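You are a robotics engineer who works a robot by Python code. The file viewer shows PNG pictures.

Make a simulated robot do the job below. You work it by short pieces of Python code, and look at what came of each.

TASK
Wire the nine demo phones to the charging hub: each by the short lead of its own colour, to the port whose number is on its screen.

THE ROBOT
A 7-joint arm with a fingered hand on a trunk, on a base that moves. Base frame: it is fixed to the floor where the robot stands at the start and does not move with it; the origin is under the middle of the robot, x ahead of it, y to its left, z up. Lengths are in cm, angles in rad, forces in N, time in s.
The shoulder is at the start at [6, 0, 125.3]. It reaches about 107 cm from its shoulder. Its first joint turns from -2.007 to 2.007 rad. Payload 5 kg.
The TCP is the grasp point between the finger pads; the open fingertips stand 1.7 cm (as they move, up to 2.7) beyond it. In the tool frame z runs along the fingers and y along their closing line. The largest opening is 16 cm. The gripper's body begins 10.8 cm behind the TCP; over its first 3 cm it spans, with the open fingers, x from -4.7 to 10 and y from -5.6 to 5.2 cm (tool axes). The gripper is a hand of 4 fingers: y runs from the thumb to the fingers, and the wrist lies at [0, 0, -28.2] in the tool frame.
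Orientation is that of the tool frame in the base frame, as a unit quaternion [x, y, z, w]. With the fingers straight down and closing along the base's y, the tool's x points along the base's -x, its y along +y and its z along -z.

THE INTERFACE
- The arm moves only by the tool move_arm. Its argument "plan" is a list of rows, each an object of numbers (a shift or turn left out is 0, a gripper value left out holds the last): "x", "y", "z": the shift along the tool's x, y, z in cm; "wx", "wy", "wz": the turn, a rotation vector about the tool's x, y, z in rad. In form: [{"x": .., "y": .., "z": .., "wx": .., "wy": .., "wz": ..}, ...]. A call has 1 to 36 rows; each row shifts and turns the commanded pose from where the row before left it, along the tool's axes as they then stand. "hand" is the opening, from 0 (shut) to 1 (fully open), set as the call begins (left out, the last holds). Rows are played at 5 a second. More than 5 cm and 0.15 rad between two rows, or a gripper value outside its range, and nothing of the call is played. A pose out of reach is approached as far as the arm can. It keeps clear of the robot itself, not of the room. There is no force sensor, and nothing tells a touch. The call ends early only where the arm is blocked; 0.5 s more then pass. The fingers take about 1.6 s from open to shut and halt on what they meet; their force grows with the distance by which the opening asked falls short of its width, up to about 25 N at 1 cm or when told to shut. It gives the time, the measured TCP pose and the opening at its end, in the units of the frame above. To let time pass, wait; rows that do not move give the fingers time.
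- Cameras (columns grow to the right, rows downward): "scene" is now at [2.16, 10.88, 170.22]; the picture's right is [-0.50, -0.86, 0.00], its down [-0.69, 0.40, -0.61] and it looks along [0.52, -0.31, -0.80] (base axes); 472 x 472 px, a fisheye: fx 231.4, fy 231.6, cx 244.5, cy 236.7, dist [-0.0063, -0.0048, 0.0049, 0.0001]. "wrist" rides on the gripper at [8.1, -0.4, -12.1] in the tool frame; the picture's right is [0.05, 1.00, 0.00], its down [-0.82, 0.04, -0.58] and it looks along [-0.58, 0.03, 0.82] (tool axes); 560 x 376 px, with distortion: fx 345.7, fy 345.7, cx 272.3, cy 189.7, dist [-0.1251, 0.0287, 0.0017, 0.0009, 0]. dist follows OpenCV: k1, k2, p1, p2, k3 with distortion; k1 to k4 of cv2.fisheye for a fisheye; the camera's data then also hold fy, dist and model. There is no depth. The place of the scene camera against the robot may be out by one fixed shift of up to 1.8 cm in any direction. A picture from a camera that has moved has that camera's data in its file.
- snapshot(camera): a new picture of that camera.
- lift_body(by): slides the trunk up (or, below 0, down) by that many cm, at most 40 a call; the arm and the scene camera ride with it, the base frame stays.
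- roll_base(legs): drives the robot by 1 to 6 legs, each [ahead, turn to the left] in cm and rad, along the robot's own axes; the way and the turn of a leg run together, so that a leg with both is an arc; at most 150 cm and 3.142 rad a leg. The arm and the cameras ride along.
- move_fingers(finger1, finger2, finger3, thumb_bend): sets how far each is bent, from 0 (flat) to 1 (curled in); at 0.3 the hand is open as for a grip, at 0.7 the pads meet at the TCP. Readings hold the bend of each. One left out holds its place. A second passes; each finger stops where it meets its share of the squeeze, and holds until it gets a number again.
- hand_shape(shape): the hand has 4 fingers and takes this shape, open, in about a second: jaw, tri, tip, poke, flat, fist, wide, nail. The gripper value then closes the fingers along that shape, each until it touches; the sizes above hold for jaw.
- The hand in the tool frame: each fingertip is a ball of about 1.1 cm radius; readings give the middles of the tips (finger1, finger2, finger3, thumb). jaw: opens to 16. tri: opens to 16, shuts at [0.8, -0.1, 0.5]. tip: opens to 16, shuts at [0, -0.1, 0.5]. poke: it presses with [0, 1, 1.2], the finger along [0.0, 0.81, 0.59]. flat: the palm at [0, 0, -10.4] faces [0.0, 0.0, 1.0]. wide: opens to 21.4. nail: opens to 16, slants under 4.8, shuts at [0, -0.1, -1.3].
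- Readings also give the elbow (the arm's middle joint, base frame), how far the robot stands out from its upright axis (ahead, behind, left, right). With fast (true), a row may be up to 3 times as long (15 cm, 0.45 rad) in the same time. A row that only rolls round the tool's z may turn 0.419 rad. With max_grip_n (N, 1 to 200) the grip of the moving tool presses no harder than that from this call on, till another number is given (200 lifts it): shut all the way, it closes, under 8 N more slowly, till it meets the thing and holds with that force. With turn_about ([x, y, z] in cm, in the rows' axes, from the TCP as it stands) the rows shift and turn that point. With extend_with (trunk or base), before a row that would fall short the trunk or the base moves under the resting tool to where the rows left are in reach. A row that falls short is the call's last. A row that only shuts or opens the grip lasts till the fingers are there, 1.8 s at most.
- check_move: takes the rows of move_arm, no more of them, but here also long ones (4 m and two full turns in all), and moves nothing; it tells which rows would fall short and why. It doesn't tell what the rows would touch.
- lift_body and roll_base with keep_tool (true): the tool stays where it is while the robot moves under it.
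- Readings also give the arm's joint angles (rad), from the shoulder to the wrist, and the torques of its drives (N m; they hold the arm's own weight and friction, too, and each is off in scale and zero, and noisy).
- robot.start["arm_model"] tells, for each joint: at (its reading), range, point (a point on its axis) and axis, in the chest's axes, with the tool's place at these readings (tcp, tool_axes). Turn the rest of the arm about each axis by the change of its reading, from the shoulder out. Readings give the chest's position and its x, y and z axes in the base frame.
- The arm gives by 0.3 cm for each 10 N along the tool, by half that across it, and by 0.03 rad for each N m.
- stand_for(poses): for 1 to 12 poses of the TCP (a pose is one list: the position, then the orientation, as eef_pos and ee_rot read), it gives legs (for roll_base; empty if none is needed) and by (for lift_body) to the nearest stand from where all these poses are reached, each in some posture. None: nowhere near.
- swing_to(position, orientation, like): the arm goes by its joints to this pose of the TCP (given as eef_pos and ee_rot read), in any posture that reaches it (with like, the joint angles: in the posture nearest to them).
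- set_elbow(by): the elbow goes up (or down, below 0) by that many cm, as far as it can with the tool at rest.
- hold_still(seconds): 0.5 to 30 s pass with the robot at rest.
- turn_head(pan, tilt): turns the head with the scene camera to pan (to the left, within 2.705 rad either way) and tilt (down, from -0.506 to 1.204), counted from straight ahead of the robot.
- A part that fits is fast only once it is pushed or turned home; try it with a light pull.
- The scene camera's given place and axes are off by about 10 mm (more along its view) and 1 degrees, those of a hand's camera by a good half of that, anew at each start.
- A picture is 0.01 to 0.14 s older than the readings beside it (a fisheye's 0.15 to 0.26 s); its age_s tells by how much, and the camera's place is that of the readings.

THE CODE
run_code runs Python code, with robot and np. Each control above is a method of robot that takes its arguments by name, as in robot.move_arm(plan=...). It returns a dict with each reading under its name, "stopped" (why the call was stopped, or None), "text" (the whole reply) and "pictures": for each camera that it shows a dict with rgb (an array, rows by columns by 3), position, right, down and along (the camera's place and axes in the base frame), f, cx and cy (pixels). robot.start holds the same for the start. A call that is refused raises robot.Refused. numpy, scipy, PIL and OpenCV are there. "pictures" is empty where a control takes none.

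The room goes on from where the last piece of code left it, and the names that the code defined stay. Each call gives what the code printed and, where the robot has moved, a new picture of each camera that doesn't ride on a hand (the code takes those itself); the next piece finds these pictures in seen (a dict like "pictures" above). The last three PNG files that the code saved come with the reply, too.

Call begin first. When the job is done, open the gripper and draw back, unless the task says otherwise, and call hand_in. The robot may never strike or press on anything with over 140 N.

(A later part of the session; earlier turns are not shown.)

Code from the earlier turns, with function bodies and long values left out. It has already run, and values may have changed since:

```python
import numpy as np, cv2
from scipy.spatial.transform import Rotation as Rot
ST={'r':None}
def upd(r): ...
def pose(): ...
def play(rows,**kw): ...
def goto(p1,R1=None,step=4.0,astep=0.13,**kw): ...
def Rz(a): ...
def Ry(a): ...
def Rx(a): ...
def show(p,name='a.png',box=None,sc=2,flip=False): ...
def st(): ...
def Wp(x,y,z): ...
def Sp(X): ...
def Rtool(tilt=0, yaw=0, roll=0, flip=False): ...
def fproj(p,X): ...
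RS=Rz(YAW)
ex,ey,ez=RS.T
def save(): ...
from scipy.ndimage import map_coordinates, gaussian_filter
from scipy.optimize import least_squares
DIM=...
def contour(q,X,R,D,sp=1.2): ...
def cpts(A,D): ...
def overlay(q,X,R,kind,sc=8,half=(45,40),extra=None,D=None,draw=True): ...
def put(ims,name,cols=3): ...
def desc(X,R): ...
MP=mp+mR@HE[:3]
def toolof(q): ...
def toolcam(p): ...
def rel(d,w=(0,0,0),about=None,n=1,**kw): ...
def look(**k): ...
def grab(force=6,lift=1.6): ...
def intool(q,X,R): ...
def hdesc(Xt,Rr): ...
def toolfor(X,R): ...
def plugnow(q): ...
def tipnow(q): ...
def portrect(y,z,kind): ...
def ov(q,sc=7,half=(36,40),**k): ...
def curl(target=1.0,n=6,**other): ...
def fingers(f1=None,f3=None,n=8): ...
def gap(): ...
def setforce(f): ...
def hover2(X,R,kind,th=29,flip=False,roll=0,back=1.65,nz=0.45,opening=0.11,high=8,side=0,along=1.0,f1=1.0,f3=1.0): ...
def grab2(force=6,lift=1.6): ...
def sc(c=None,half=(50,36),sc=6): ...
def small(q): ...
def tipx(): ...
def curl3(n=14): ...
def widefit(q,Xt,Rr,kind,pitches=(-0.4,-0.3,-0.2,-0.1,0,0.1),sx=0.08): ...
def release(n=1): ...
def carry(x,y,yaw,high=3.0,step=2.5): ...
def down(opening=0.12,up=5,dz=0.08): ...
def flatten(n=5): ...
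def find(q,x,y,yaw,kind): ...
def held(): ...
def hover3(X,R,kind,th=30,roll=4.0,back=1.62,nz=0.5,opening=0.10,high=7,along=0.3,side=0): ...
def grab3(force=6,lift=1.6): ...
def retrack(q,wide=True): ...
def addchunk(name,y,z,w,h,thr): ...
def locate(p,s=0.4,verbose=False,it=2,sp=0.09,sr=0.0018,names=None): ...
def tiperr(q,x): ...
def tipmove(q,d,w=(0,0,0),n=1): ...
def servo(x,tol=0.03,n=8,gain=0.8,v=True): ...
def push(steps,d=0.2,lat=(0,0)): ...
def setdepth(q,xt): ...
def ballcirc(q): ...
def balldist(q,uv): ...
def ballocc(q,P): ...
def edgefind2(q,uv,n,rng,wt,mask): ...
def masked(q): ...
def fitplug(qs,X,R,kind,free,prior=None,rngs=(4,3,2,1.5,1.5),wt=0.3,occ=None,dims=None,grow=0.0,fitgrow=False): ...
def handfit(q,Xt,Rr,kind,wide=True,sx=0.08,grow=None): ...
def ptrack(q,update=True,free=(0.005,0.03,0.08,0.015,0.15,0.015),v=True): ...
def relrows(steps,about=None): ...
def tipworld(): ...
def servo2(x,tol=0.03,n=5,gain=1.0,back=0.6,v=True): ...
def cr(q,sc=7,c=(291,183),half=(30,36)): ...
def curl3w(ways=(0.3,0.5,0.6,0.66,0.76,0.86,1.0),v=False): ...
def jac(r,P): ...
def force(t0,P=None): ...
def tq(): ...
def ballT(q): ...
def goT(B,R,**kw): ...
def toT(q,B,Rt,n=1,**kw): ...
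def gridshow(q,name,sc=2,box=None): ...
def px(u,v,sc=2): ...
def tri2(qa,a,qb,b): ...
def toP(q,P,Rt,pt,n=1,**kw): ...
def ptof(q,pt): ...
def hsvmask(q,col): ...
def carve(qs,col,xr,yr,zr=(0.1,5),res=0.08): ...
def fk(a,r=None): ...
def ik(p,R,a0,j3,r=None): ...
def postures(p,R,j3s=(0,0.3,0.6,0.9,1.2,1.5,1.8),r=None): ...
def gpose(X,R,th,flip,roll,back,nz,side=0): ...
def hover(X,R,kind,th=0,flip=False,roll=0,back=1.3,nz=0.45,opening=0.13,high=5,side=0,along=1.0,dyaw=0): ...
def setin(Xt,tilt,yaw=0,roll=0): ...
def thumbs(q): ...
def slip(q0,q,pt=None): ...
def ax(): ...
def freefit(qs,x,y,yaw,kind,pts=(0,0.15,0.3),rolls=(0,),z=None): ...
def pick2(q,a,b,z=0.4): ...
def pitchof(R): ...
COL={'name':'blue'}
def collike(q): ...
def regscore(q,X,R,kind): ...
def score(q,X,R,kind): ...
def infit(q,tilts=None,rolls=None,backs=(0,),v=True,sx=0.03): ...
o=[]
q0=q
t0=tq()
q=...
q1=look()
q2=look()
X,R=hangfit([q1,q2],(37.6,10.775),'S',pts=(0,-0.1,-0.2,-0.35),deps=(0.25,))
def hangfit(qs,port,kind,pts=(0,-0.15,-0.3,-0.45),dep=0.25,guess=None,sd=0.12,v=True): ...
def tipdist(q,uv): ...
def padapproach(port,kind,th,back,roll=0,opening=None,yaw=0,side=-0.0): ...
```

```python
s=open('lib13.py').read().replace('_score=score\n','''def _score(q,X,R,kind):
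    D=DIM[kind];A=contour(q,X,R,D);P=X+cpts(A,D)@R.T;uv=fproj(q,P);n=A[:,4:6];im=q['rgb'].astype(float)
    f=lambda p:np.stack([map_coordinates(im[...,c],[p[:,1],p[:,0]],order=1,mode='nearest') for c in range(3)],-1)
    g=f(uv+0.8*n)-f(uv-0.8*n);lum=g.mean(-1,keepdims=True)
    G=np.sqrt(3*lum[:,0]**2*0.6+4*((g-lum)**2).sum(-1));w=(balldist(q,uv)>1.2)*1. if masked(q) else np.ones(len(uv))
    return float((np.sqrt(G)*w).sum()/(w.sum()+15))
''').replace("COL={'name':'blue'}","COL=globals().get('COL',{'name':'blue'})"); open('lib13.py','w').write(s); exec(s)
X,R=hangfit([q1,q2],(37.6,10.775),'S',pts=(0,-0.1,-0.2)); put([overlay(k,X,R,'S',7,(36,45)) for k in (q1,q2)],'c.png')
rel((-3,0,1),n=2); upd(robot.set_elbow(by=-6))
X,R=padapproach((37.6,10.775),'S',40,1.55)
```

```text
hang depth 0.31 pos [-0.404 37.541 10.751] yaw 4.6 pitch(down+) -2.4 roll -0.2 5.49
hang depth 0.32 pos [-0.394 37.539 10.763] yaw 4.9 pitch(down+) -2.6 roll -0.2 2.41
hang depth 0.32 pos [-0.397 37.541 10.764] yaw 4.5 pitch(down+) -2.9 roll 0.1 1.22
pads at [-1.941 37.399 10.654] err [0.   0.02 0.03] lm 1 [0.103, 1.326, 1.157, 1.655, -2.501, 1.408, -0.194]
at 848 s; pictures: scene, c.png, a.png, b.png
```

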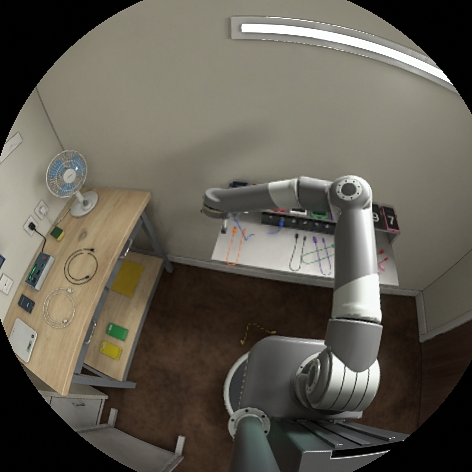

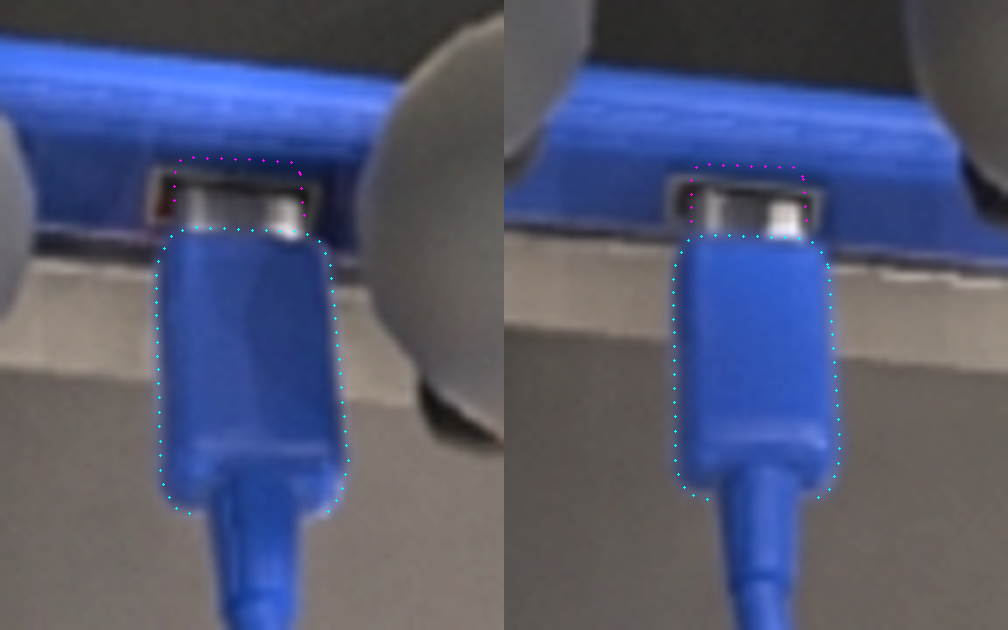

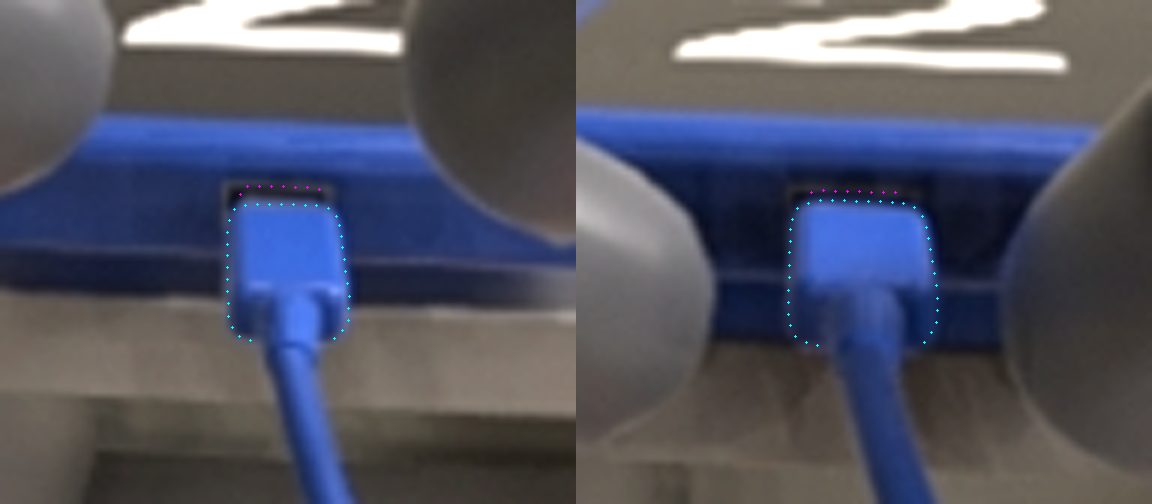

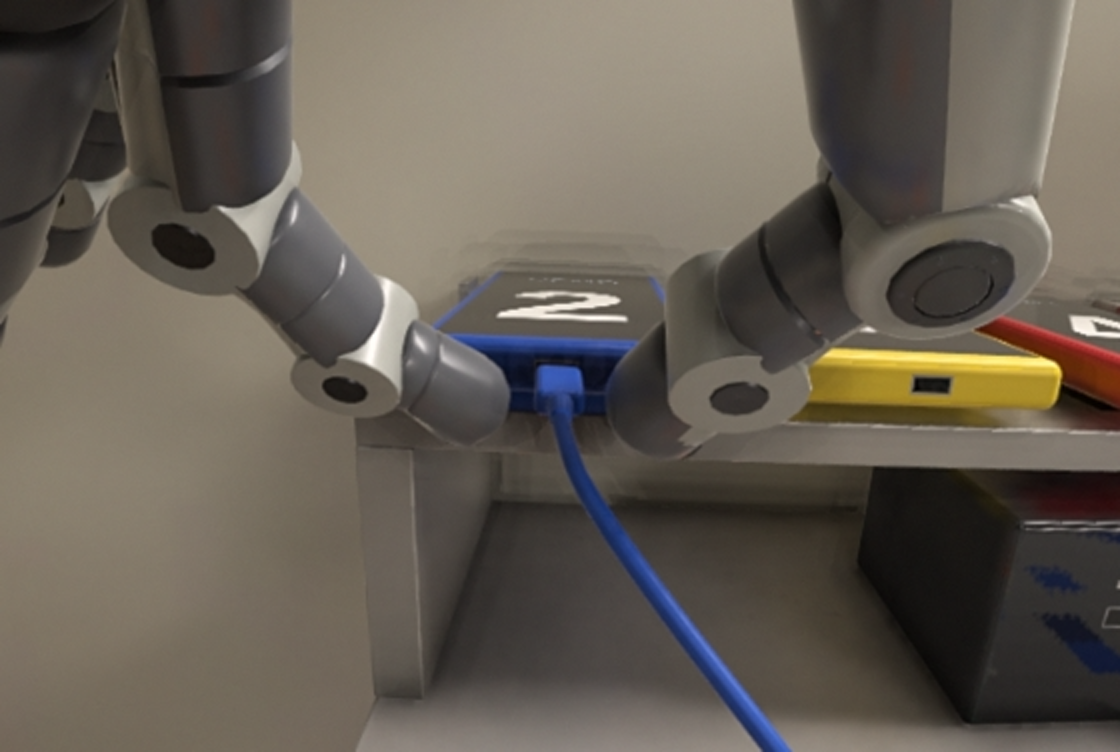

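```python
open('lib13.py','a').write('''
def padlevel(f0=4,f1=20,pre=0.03):
    G=ST['G']; port=G['port']; ST['t0']=t0=tq(); z=(0,0,0)
    play([{}],hand=0.0,max_grip_n=f0); w0=ST['r']['gripper_width']; q=look(); b=Sp(ballT(q)[0]); o=[cr(q,6,(281,183),(34,40))]
    piv=np.array([0.1,port[0]-0.03,port[1]]); v=b-piv; L=np.linalg.norm(v)-pre; steps=[]; p=b
    n=max(1,int(np.ceil(np.linalg.norm(v[1:])/0.35)))
    for i in range(1,n+1):
        yz=v[1:]*(1-i/n); p1=piv+np.array([-np.sqrt(L*L-yz@yz),*yz]); steps.append((p1-p,z)); p=p1
    play(relrows(steps)); q=look(); d=p-Sp(ballT(q)[0])
    if abs(d[1:]).max()>0.1: rel((0,d[1]*0.6,d[2]*0.6))
    setforce(f1); w1=ST['r']['gripper_width']; flatten(3); q=look(); o.append(cr(q,6,(281,183),(34,40)))
    print('shut',b,w0,'level',Sp(ballT(q)[0]),w1,'F',force(t0).round(1)); return o
def padpush(fmax=23,n=12,d=0.2,o=None):
    t0=ST['t0']; o=o if o is not None else []; log=[]
    for i in range(n):
        rel((d,0,0)); q=look(); F=force(t0); b=Sp(ballT(q)[0]); log.append((b[0],F[0])); print(' push lm',q['nlm'],b,'F',F.round(1)); o.append(cr(q,6,(281,183),(34,40)))
        if F[0]>fmax or b[0]>-1.22: break
    ST['log']=log; return o
'''); exec(open('lib13.py').read())
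o=padlevel(); o=padpush(fmax=17,o=o); put(o,'a.png',cols=4)
```

```text
shut [-1.971 37.405 10.635] 0.55 level [-1.952 37.605 10.695] 0.49 F [-1.1  0.9 -0.5]
 push lm 1 [-2.003 37.657 10.689] F [ 1.8  1.4 -0.4]
 push lm 1 [-1.972 37.682 10.686] F [ 5.6  2.7 -1.2]
 push lm 1 [-1.835 37.661 10.647] F [ 9.8  3.7 -1.6]
 push lm 1 [-1.737 37.703 10.637] F [13.5  3.8 -1.3]
 push lm 1 [-1.696 37.731 10.727] F [15.2  4.1 -0.5]
 push lm 1 [-1.63  37.752 10.719] F [17.2  3.6 -0.6]
at 856 s; pictures: scene, a.png
```

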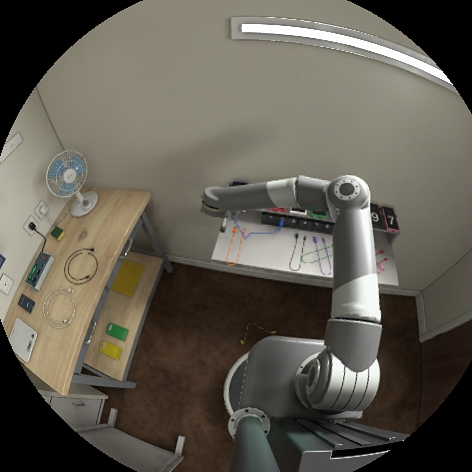

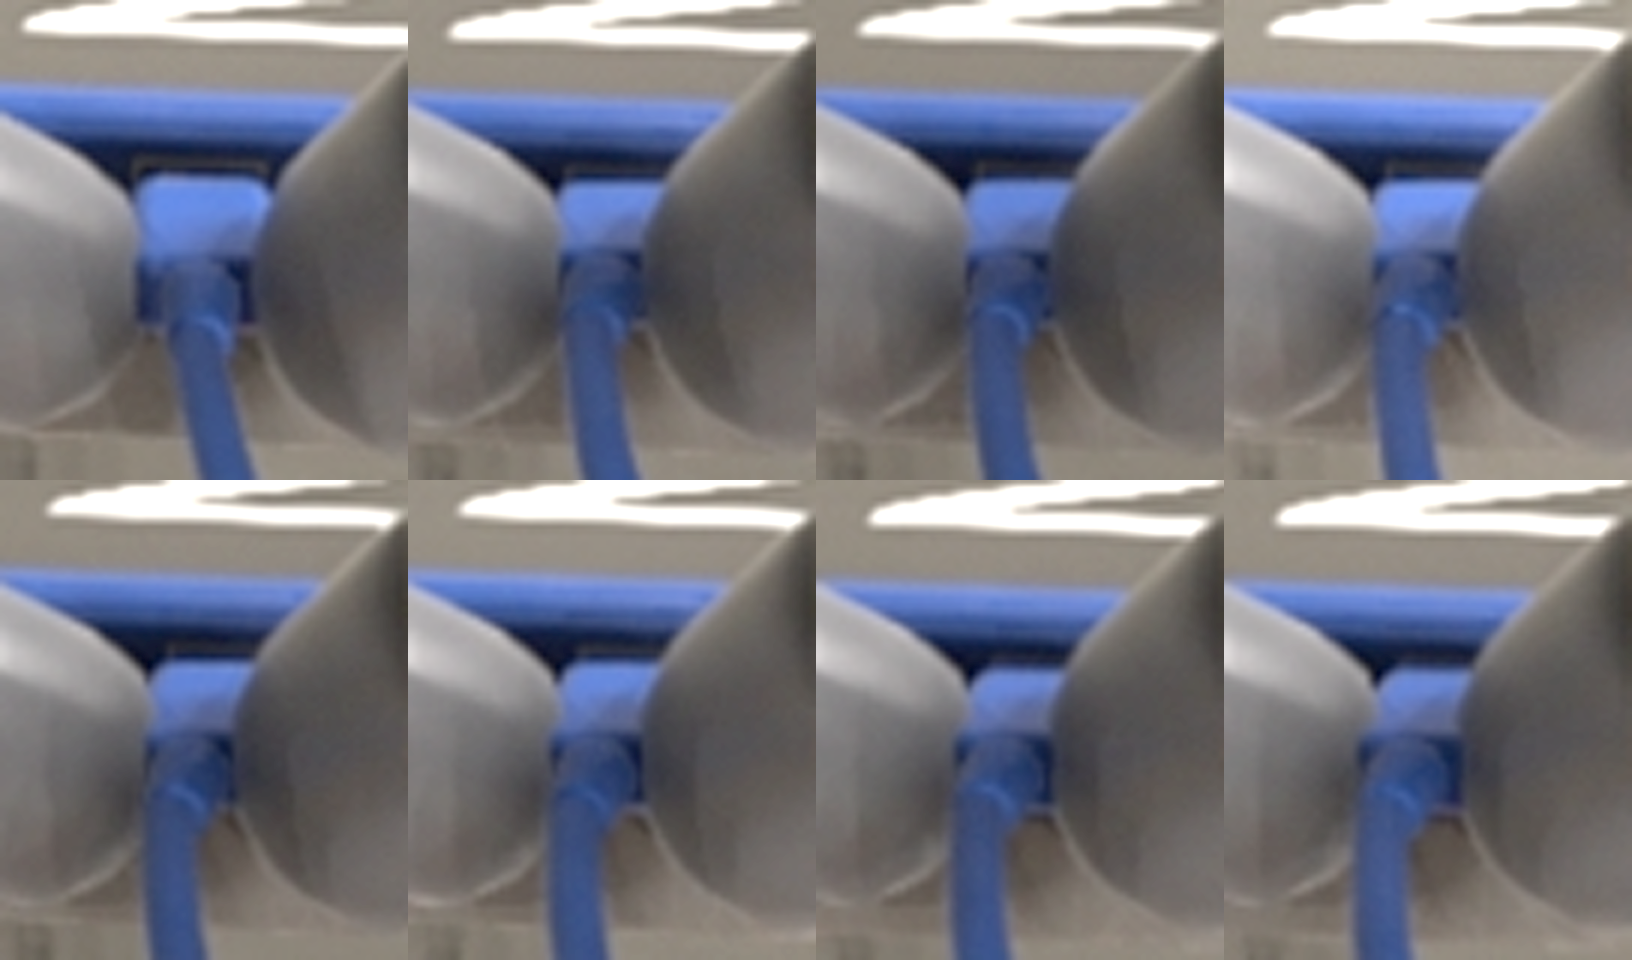

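```python
open('lib13.py','a').write('''
def padpush(fmax=23,n=12,d=0.2,o=None,first=None):
    t0=ST['t0']; o=o if o is not None else []; log=[]; port=ST['G']['port']; q=ST['q']
    for i in range(n):
        b=Sp(ballT(q)[0]); e=np.array([port[0]-0.03-b[1],port[1]-0.02-b[2]]); e=np.clip(e*np.array([1.0,0.7]),-0.2,0.2)*(abs(e)>0.04)
        rel((d if (first is None or i) else first,e[0],e[1])); q=look(); F=force(t0); b=Sp(ballT(q)[0]); log.append((b[0],F[0])); print(' push lm',q['nlm'],b,'F',F.round(1)); o.append(cr(q,6,(281,183),(34,40)))
        if F[0]>fmax or b[0]>-1.2: break
    ST['log']=log; return o
'''); exec(open('lib13.py').read())
o=padpush(fmax=23,n=5,d=0.15,first=0.0); put(o,'a.png',cols=5)
```

```text
push lm 1 [-1.595 37.678 10.697] F [16.3  0.3  0.3]
 push lm 1 [-1.387 37.619 10.812] F [14.1 -1.8  0.1]
 push lm 1 [-1.379 37.612 10.808] F [16.9 -0.7 -1. ]
 push lm 1 [-1.368 37.638 10.782] F [18.2 -0.8 -2. ]
 push lm 1 [-1.341 37.633 10.754] F [22.3 -2.3 -0.3]
at 859 s; pictures: scene
```

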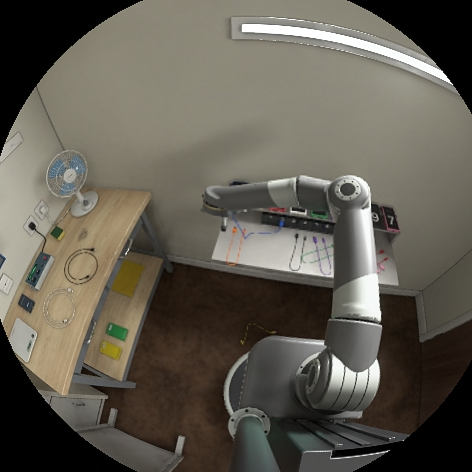

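```python
open('lib13.py','a').write('''
def padfinish(pull=3.0,view=True):
    t0=ST['t0']; G=ST['G']; port=G['port']; kind=G['kind']; F=force(t0); xs=[]
    for i in range(7):
        d=-min(0.7,max(0.15,(F[0]+pull)/21*0.75)); b=Sp(ballT(ST['q'])[0])
        rel((d,np.clip(-F[1]/35,-0.12,0.12)-0.12*d*(port[0]>25),np.clip(-F[2]/45,-0.1,0.1))); q=look(); F=force(t0); xs.append(Sp(ballT(q)[0])[0]); print(' back',round(d,2),Sp(ballT(q)[0]),'F',F.round(1))
        if F[0]<-pull: break
    rel((0.15,0,0)); play([{}],hand=0.17 if kind=='B' else 0.14,max_grip_n=200); q1=look()
    rel(-3.5*(pose()[1][:,2]@RS),n=2)
    if view: return seatcheck(port,kind,[q1])
def seatcheck(port,kind,qs=()):
    goT(Wp(-3.6 if kind=='B' else -2.0,port[0],port[1]+(5 if kind=='B' else 3.5)),Rtool(np.radians(18 if kind=='B' else 0),0,0)); q2=look(); l=DIM[kind]['l']
    X,R=hangfit(list(qs)+[q2],port,kind,pts=(0,),dep=l-0.1,sd=0.4)
    put([overlay(q2,X,R,kind,7,(36,45),draw=dr) for dr in (1,0)],'a.png'); show(q2,'b.png',flip=True)
'''); exec(open('lib13.py').read())
padfinish()
```

```text
back -0.7 [-1.358 37.588 10.756] F [ 9.7 -2.8  0.2]
 back -0.45 [-1.419 37.635 10.742] F [ 2.8 -1.8 -0.5]
 back -0.21 [-1.415 37.616 10.741] F [-2.4 -1.6  0. ]
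 back -0.15 [-1.448 37.643 10.73 ] F [-5.4 -0.8 -0. ]
hang depth 0.69 pos [-0.034 37.586 10.773] yaw -0.2 pitch(down+) 2.0 roll 0.8 2.13
at 866 s; pictures: scene, a.png, b.png
```

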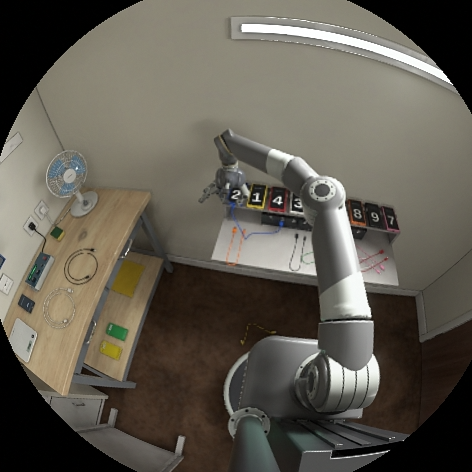

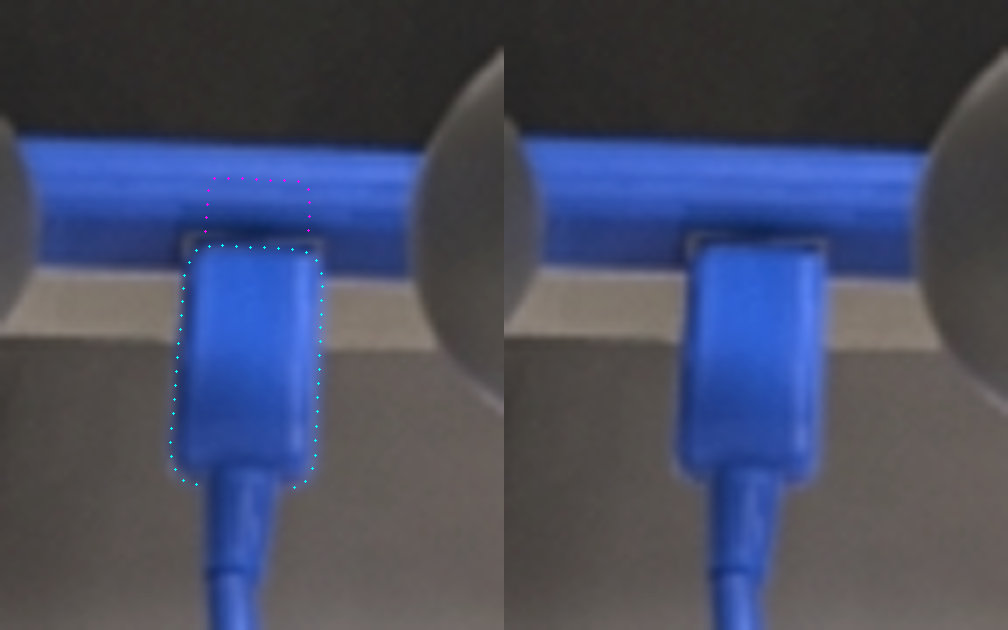

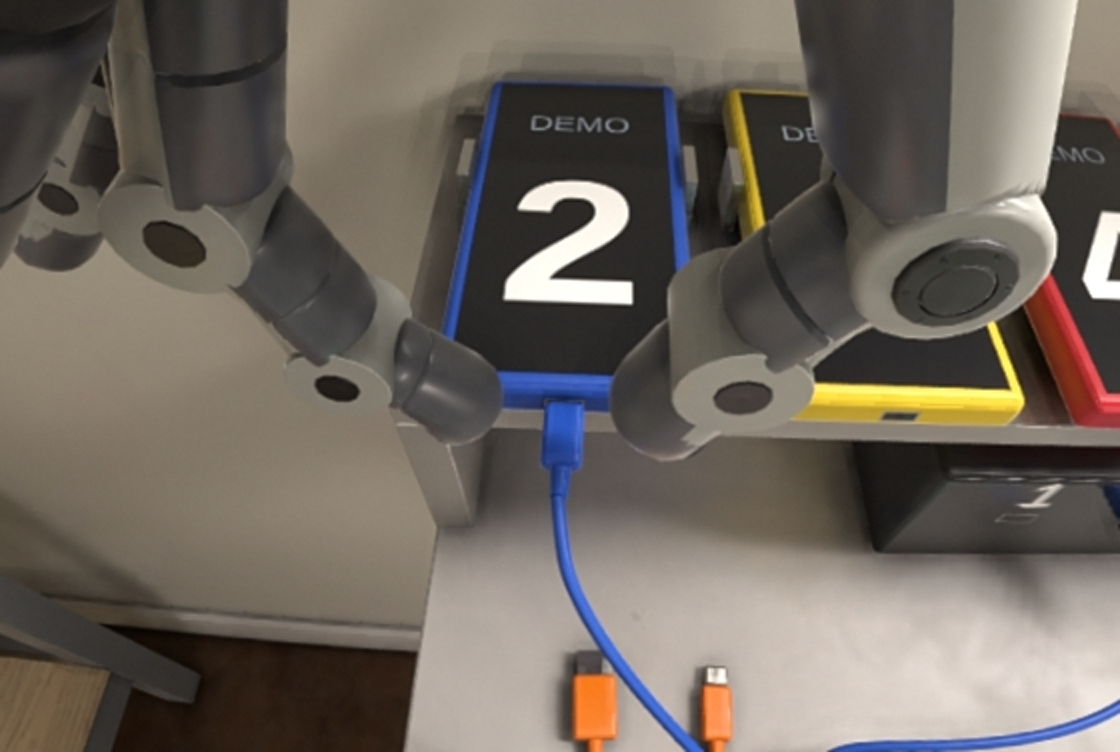

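```python
open('lib14.py','w').write('''
HY=lambda k:(5-k)*5.2
def tiperr(q,x):
    G=ST['G']; T,R=tipnow(q); d=np.array([x,*G['port']])-Sp(T); w=RS.T@Rot.from_matrix(G.get('Rg',RS)@R.T).as_rotvec(); return d,w
def setgoal(port,yaw=0,pitch=0,roll=0):
    G=ST['G']; G['port']=port; G['Rg']=RS@Rz(np.radians(yaw))@Ry(np.radians(pitch))@Rx(np.radians(roll))
def gotip(x,dy=0,dz=0,**kw):
    G=ST['G']; R=G['Rg']; X=Wp(x,G['port'][0]+dy,G['port'][1]+dz)-R[:,0]*DIM[G['kind']]['l']; return goto(*toolfor(X,R),**kw)
def f3gap(q=None):
    """clearance of the flat finger 3 from hub, upper shelf and phones"""
    t,R=toolof(q) if q is not None else pose(); c=np.array(ST['r']['fingertips'][2]); out=[]
    for s,r in((0,1.05),(1.5,1.08),(3,1.12),(4.5,1.2),(6,1.25)):
        p=Sp(t+R@(c+s*np.array([0,-0.55,-0.83])))
        for x0,y0,z0,z1 in((0,24.8,0,7),(0.6,42.7,8.3,9.5),(0,41.1,10.1,11.5)):
            d=np.array([max(x0-p[0],0),max(abs(p[1])-y0,0),max(z0-p[2],p[2]-z1,0)]); out.append(np.linalg.norm(d)-r)
    return round(min(out),2)
def elbow(z=137):
    e=ST['r']['elbow'][2]
    if abs(e-z)>3: upd(robot.set_elbow(by=float(z-e)))
def shape(s,opening):
    if ST['r']['shape']!=s: upd(robot.hand_shape(shape=s))
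    play([{}],hand=opening,max_grip_n=200)
def firm(f=16,up=1.2):
    G=ST['G']
    if up: rel((0,0,up),n=2)
    for k in (10,14,18):
        if k<f: setforce(k)
    setforce(f); flatten(4)
    Xt,Rr=intool(G['q'][0],G['X'],G['R']); ft=ST['r']['fingertips']; tilt=Rot.from_matrix(np.diag([-1.,1,-1])@Rr).as_euler('YZX',degrees=True)[0]
    setin([Xt[0],(ft[1][1]+ft[3][1])/2+0.15,Xt[2]],tilt,0,-2); print('  guess',hdesc(G['Xt'],G['Rr']))
    q=look(); infit(q); print('  gap',gap(),desc(*plugnow(q))); return q
'''); exec(open('lib14.py').read())
COL['name']='purple'
goT(Wp(-8,37.6,18),Rtool(0,0,0)); goT(Wp(-12,10,22),Rtool(0,0,0)); goT(Wp(-9,-1,12),Rtool(np.radians(10),0,0)); shape('nail',0.125); elbow()
q=look(); X,R=find(q,-3.75,-0.5,12,'B')
X,R=hover(X,R,'B',th=13,roll=0.3,back=1.5,nz=0.55,opening=0.125,high=4); print(f3gap(ST['q']))
```

```text
found pos [-3.727 -0.489  0.376] yaw 11.8 pitch(down+) 4.3 roll -0.1 6.46
far  pos [-3.705 -0.471  0.345] yaw 12.0 pitch(down+) 4.1 roll -0.1 6.6
near pos [-3.669 -0.453  0.33 ] yaw 12.1 pitch(down+) 3.7 roll -0.1 6.58
hover lm 17 N [-5.268 -0.835  1.435] tq [-23.52, 12.21, -0.57, -0.16, -0.41, -0.1] f2 [1.96, -1.26] th [-2.25, -1.44] idle [12.17, -1.23] [12.42, -1.52] w 1.99
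4.25
at 876 s; pictures: scene, a.png, b.png
```

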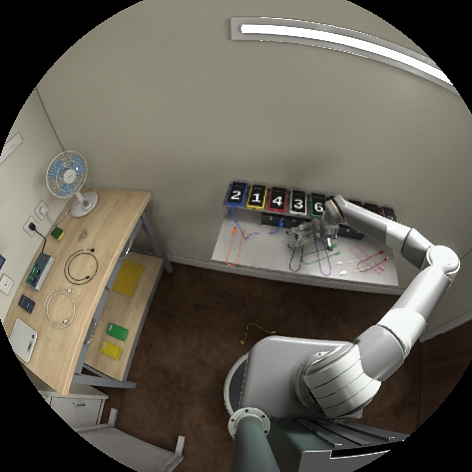

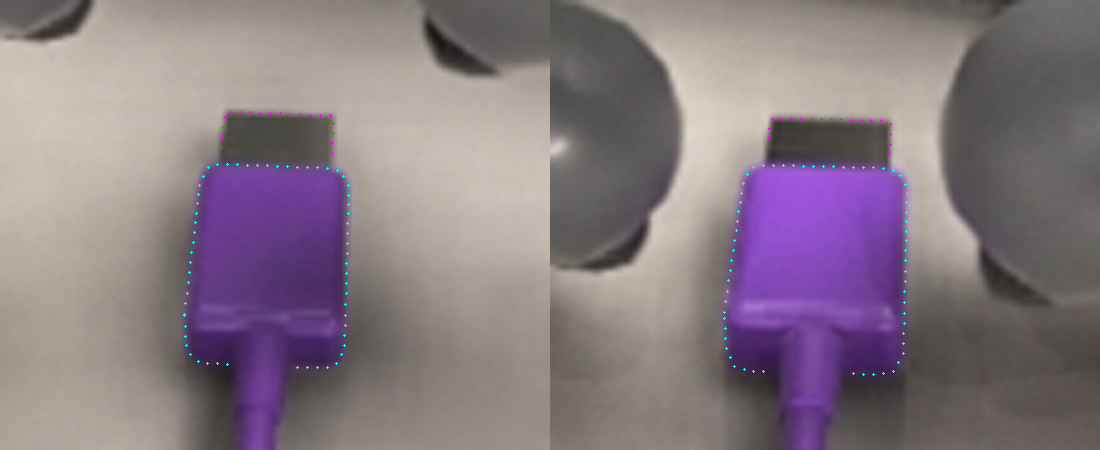

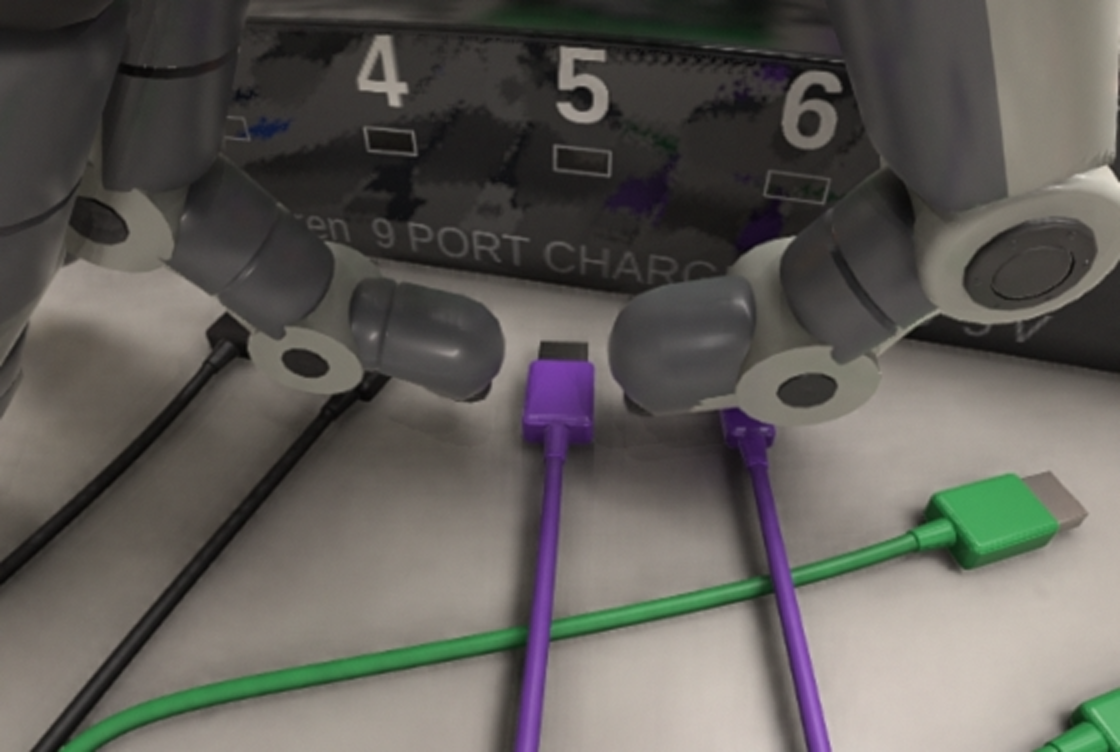

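```python
t0=tq(); grab(6); print(held(),np.array(ST['G']['q'][0]['r']['joint torques'])-t0); q=firm(14); G=ST['G']; put([ov(q)],'a.png'); show(q,'b.png',flip=True)
```

```text
down lm 15 N [-5.082 -0.838  0.628] tq [-23.99, 12.3, -0.51, -0.12, -0.21, -0.09] f2 [1.96, -1.26] th [-2.25, -1.44] idle [12.17, -1.23] [12.42, -1.52] w 1.99
shut lm 12 N [-5.12  -0.746  0.786] tq [-23.08, 10.72, -1.86, -0.58, -0.13, -0.24] f2 [1.46, -1.21] th [-1.74, -1.42] idle [11.65, -0.77] [11.63, -0.69] w 0.74
lift lm 13 N [-5.175 -0.854  2.267] tq [-23.86, 12.14, -1.02, -0.15, -0.28, -0.11] f2 [1.46, -1.21] th [-1.75, -1.37] idle [10.85, -0.27] [9.85, 0.35] w 0.75
True [-0.37 -0.47  0.09  0.06  0.04  0.2   0.01]
  guess in tool [-1.361 -0.075  0.514] tilt 16.4 yaw 0.0 roll -2.0
  infit in tool [-1.384 -0.041  0.516] tilt 13.7 yaw 0.6 roll 2.5 5.77 reg 0.97
  gap 0.83 pos [-3.674 -0.574  3.086] yaw 12.9 pitch(down+) 1.0 roll 2.6
at 883 s; pictures: scene, c.png, a.png, b.png
```

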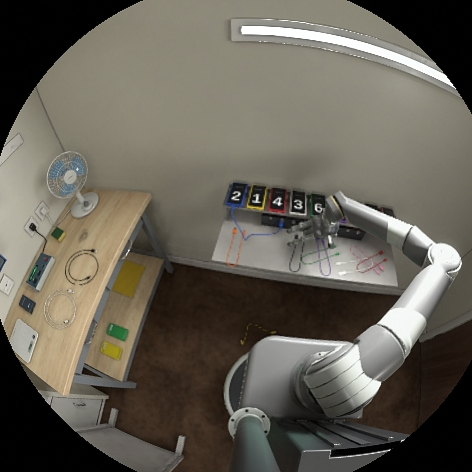

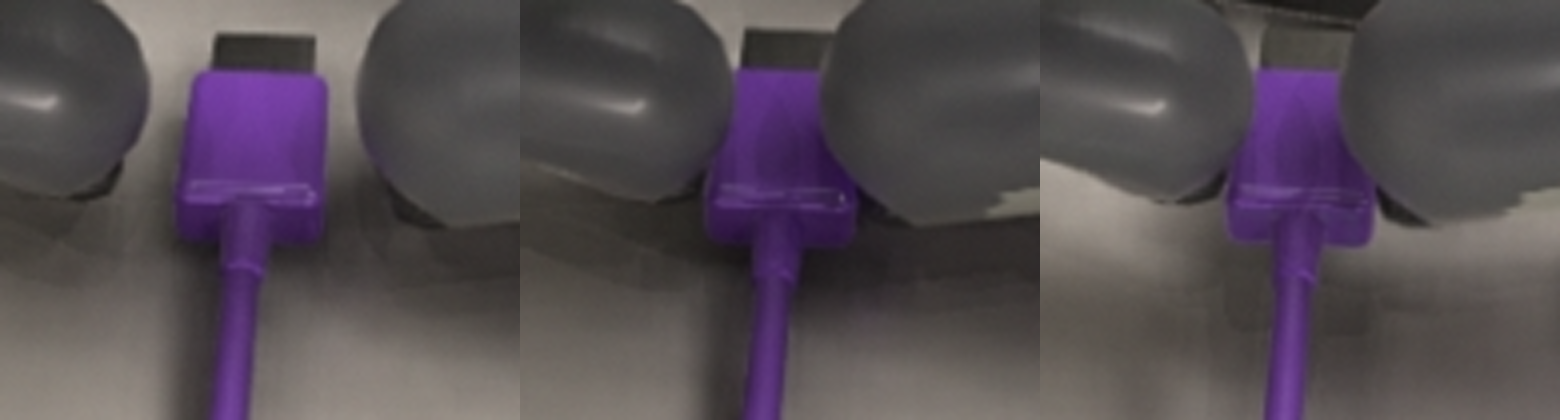

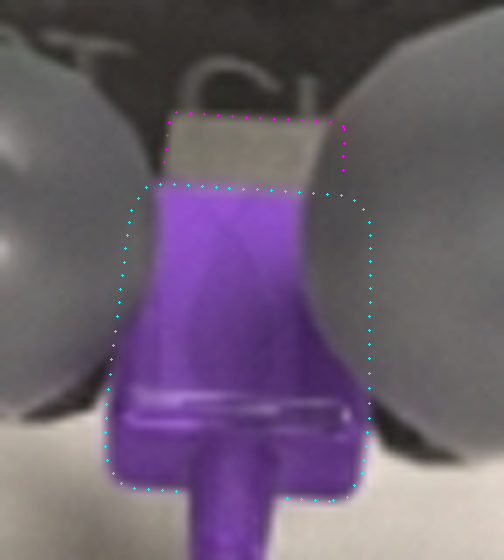

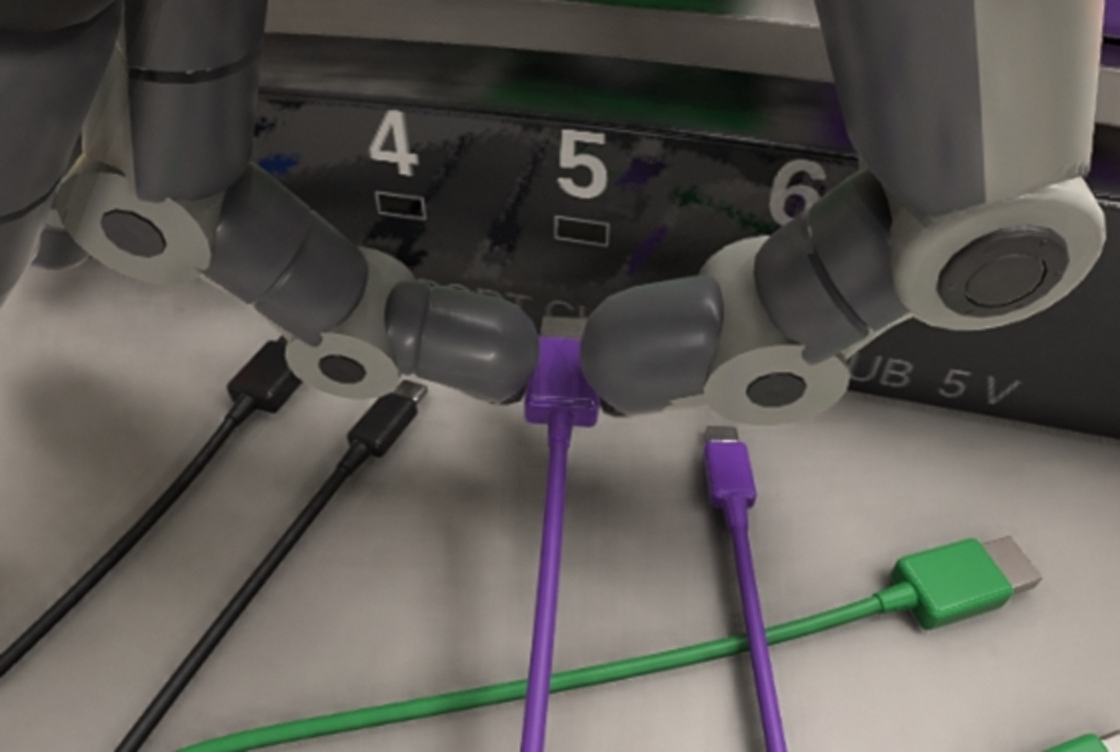

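```python
open('lib14.py','a').write('''
def f3gap(q=None,tp=None):
    t,R=tp if tp is not None else (toolof(q) if q is not None else pose()); c=np.array(ST['r']['fingertips'][2]); out=[]
    for s,r in((0,1.05),(1.5,1.08),(3,1.12),(4.5,1.2),(6,1.25)):
        p=Sp(t+R@(c+s*np.array([0,-0.55,-0.83])))
        for x0,y0,z0,z1 in((0,24.8,0,7),(0.6,42.7,8.3,9.5),(0,41.1,10.1,11.5)):
            d=np.array([max(x0-p[0],0),max(abs(p[1])-y0,0),max(z0-p[2],p[2]-z1,0)]); out.append(np.linalg.norm(d)-r)
    return round(float(min(out)),2)
def f3at(x):
    G=ST['G']; R=G['Rg']; return f3gap(tp=toolfor(Wp(x,*G['port'])-R[:,0]*DIM[G['kind']]['l'],R))
def enter(fmax=3.5,xmax=0.45,d=0.14,n=9,smax=1.5):
    G=ST['G']; q0=q=ST['q']; ST['t0']=t0=tq(); o=[]; c=tuple(fproj(q,tipnow(q)[0])[0].round().astype(int)-[0,(22 if G['kind']=='B' else 18)]); o.append(cr(q,5,c,(30,44)))
    for i in range(n):
        e=tiperr(q,0)[0][1:]; x=Sp(tipnow(q)[0])[0]; e=np.clip(e*0.45,-0.06,0.06)*(abs(e)>0.06)*(x<0.02)
        rel((d,e[0],e[1])); q=look(); F=force(t0); s=slip(q0,q); T=Sp(tipnow(q)[0]); print(' enter lm',q['nlm'],'tip',T,'F',F.round(1),'slip',s.round(1),'f3',f3gap(q)); o.append(cr(q,5,c,(30,44)))
        if abs(s[1])>smax or (F[0]>fmax and T[0]>-0.1) or T[0]>xmax: break
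    put(o[-5:],'a.png',cols=5); return q
'''); exec(open('lib14.py').read())
for yw,pt in ((5,-10),(6,-12),(7,-12),(8,-8)):
    setgoal((0,4.0),yw,pt,2.5); print(yw,pt,f3at(0.3))
setgoal((0,4.0),7,-12,2.5); gotip(-2.5); q=look(); infit(q,tilts=(0,-3),rolls=(0,)); gotip(-1.0); q=servo2(-0.35,tol=0.05,n=3); print(f3gap(q)); put([ov(q),ov(q,draw=False)],'a.png'); show(q,'b.png',flip=True); st()
```

```text
5 -10 -0.22
6 -12 0.08
7 -12 0.29
8 -8 0.35
  infit in tool [-1.396 -0.048  0.543] tilt 13.4 yaw 0.8 roll 3.2 6.31 reg 0.96
  servo 0 lm 8 tip [-1.036  0.055  4.061] rot [-0.4  0.2  0.3]
  servo 1 lm 10 tip [-0.354  0.043  3.992] rot [-0.4  0.2  0.4]
0.8
{'clock': 886.2, 'eef_pos': [78.64, -17.9, 88.67], 'gripper_width': 13.36, 'bend': [0.0, 0.73, 0.02, 0.59], 'joint angles': [0.979, 1.506, 1.243, 1.878, -2.311, 1.127, -0.88], 'elbow': [37.72, -41.43, 127.14]}
at 886 s; pictures: scene, a.png, b.png
```

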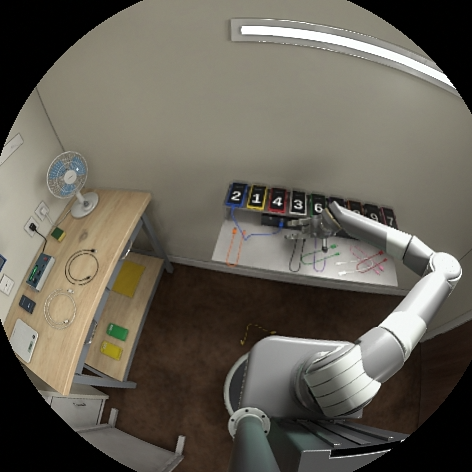

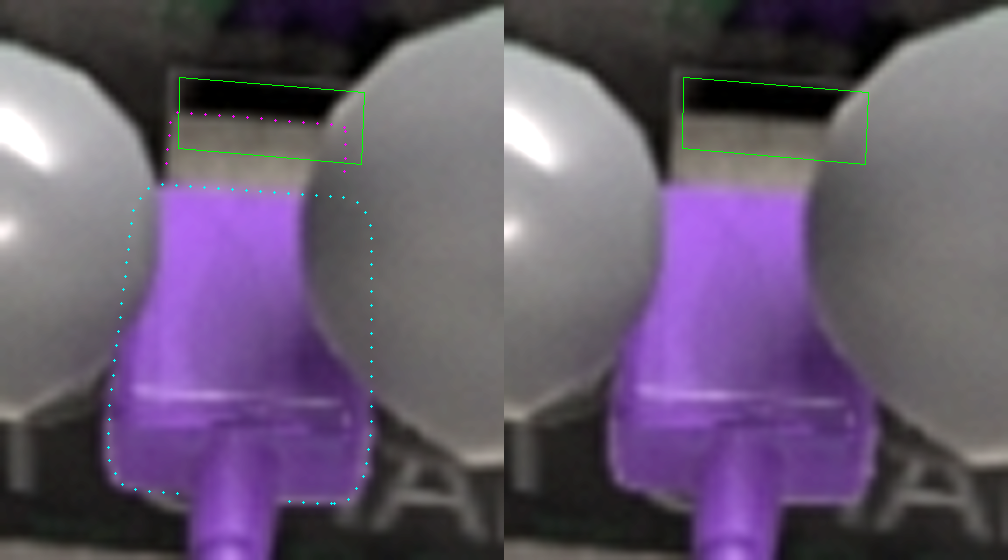

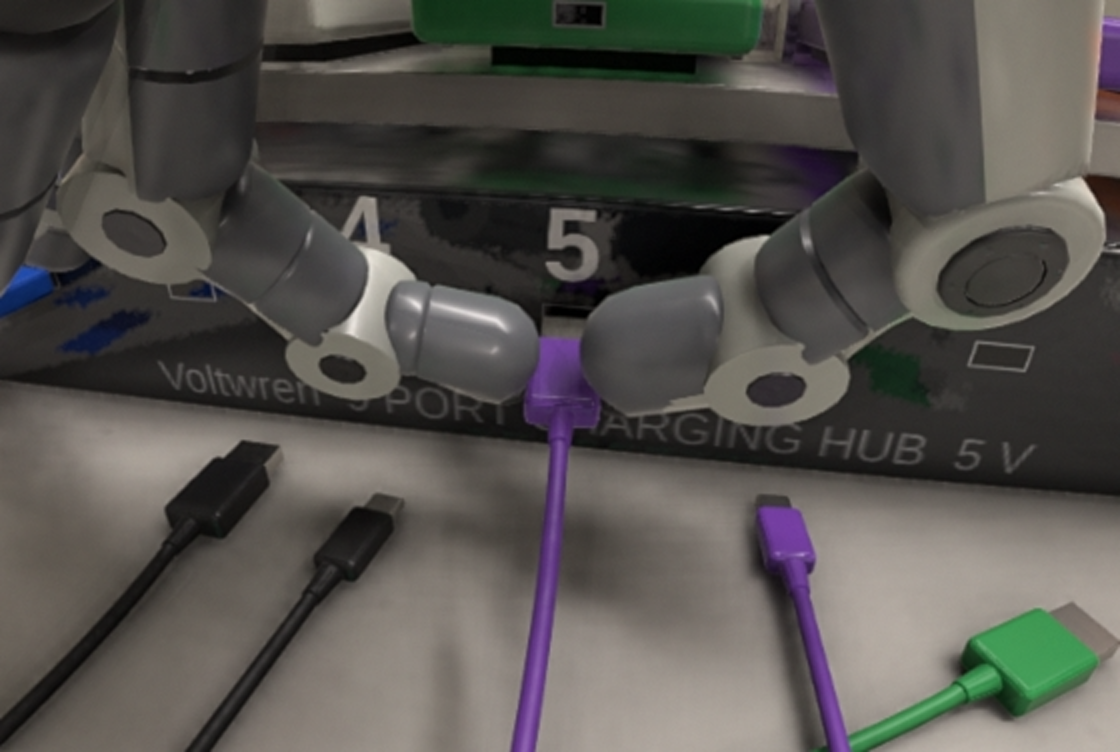

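```python
q=enter(fmax=4,xmax=0.4)
```

```text
enter lm 10 tip [-0.179  0.008  3.977] F [-0.4  0.1  0.1] slip [ 0.2 -0.3  1. ] f3 0.63
 enter lm 10 tip [-0.063  0.015  3.967] F [-0.2 -0.1  0.1] slip [ 0.1 -0.1  0.9] f3 0.5
 enter lm 11 tip [0.106 0.027 4.005] F [ 0.5 -0.  -0.3] slip [ 0.1 -0.3  0.9] f3 0.34
 enter lm 12 tip [0.148 0.032 4.   ] F [1.4 0.  0.5] slip [ 0.1 -0.4  0.9] f3 0.29
 enter lm 13 tip [0.206 0.009 4.002] F [ 4.1 -0.6  0.3] slip [ 0.3 -0.2  0.9] f3 0.25
at 889 s; pictures: scene, a.png
```

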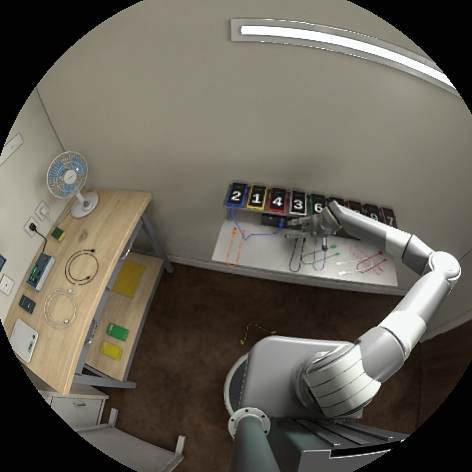

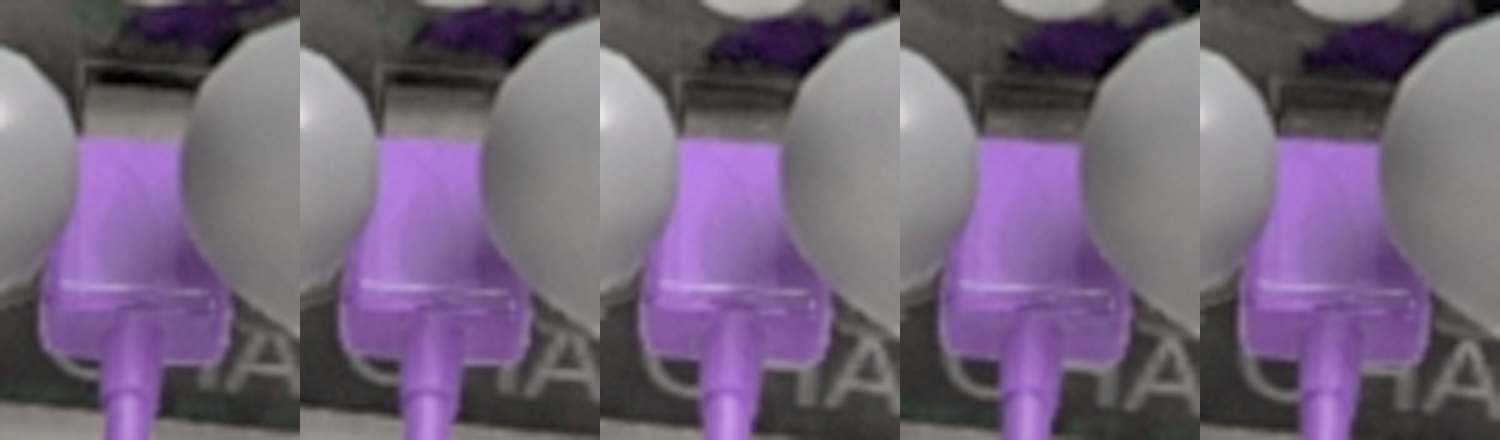

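```python
open('lib14.py','a').write('''
def more(fmax=7.5,xmax=0.5,d=0.12,n=5,smax=1.2):
    q0=q=ST['q']; t0=ST['t0']
    for i in range(n):
        rel((d,0,0)); q=look(); F=force(t0); s=slip(q0,q); T=Sp(tipnow(q)[0]); g=f3gap(q); print(' more lm',q['nlm'],'tip',T,'F',F.round(1),'slip',s.round(1),'f3',g)
        if abs(s[1])>smax or F[0]>fmax or T[0]>xmax or g<0.0: break
    return q
def letgo(dep=0.25):
    G=ST['G']; k=G['kind']; port=G['port']; F=force(ST['t0'])
    if F[0]>2.5: rel((-(F[0]-1.5)/20,0,0))
    play([{}],hand=0.13 if k=='B' else 0.11,max_grip_n=200); q1=look()
    rel((-0.8,0,2.5),n=2); q2=look()
    X,R=hangfit([q1,q2],port,k,dep=dep)
    put([overlay(j,X,R,k,6,(36,50)) for j in (q1,q2)],'a.png'); show(q2,'b.png',flip=True); return X,R
'''); exec(open('lib14.py').read())
q=more(); X,R=letgo()
```

```text
more lm 13 tip [0.258 0.015 4.   ] F [ 6.1 -0.5  0.8] slip [ 0.2 -0.2  1. ] f3 0.2
 more lm 13 tip [0.287 0.017 3.996] F [ 7.2 -0.3  0.1] slip [ 0.3 -0.4  1. ] f3 0.17
 more lm 17 tip [0.537 0.051 4.083] F [ 4.3 -0.7  0.7] slip [ 0.6 -2.2  0.9] f3 -0.09
hang depth 0.25 pos [-0.644 -0.096  3.889] yaw 6.1 pitch(down+) -9.9 roll -0.3 4.99
at 893 s; pictures: scene, a.png, b.png
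```

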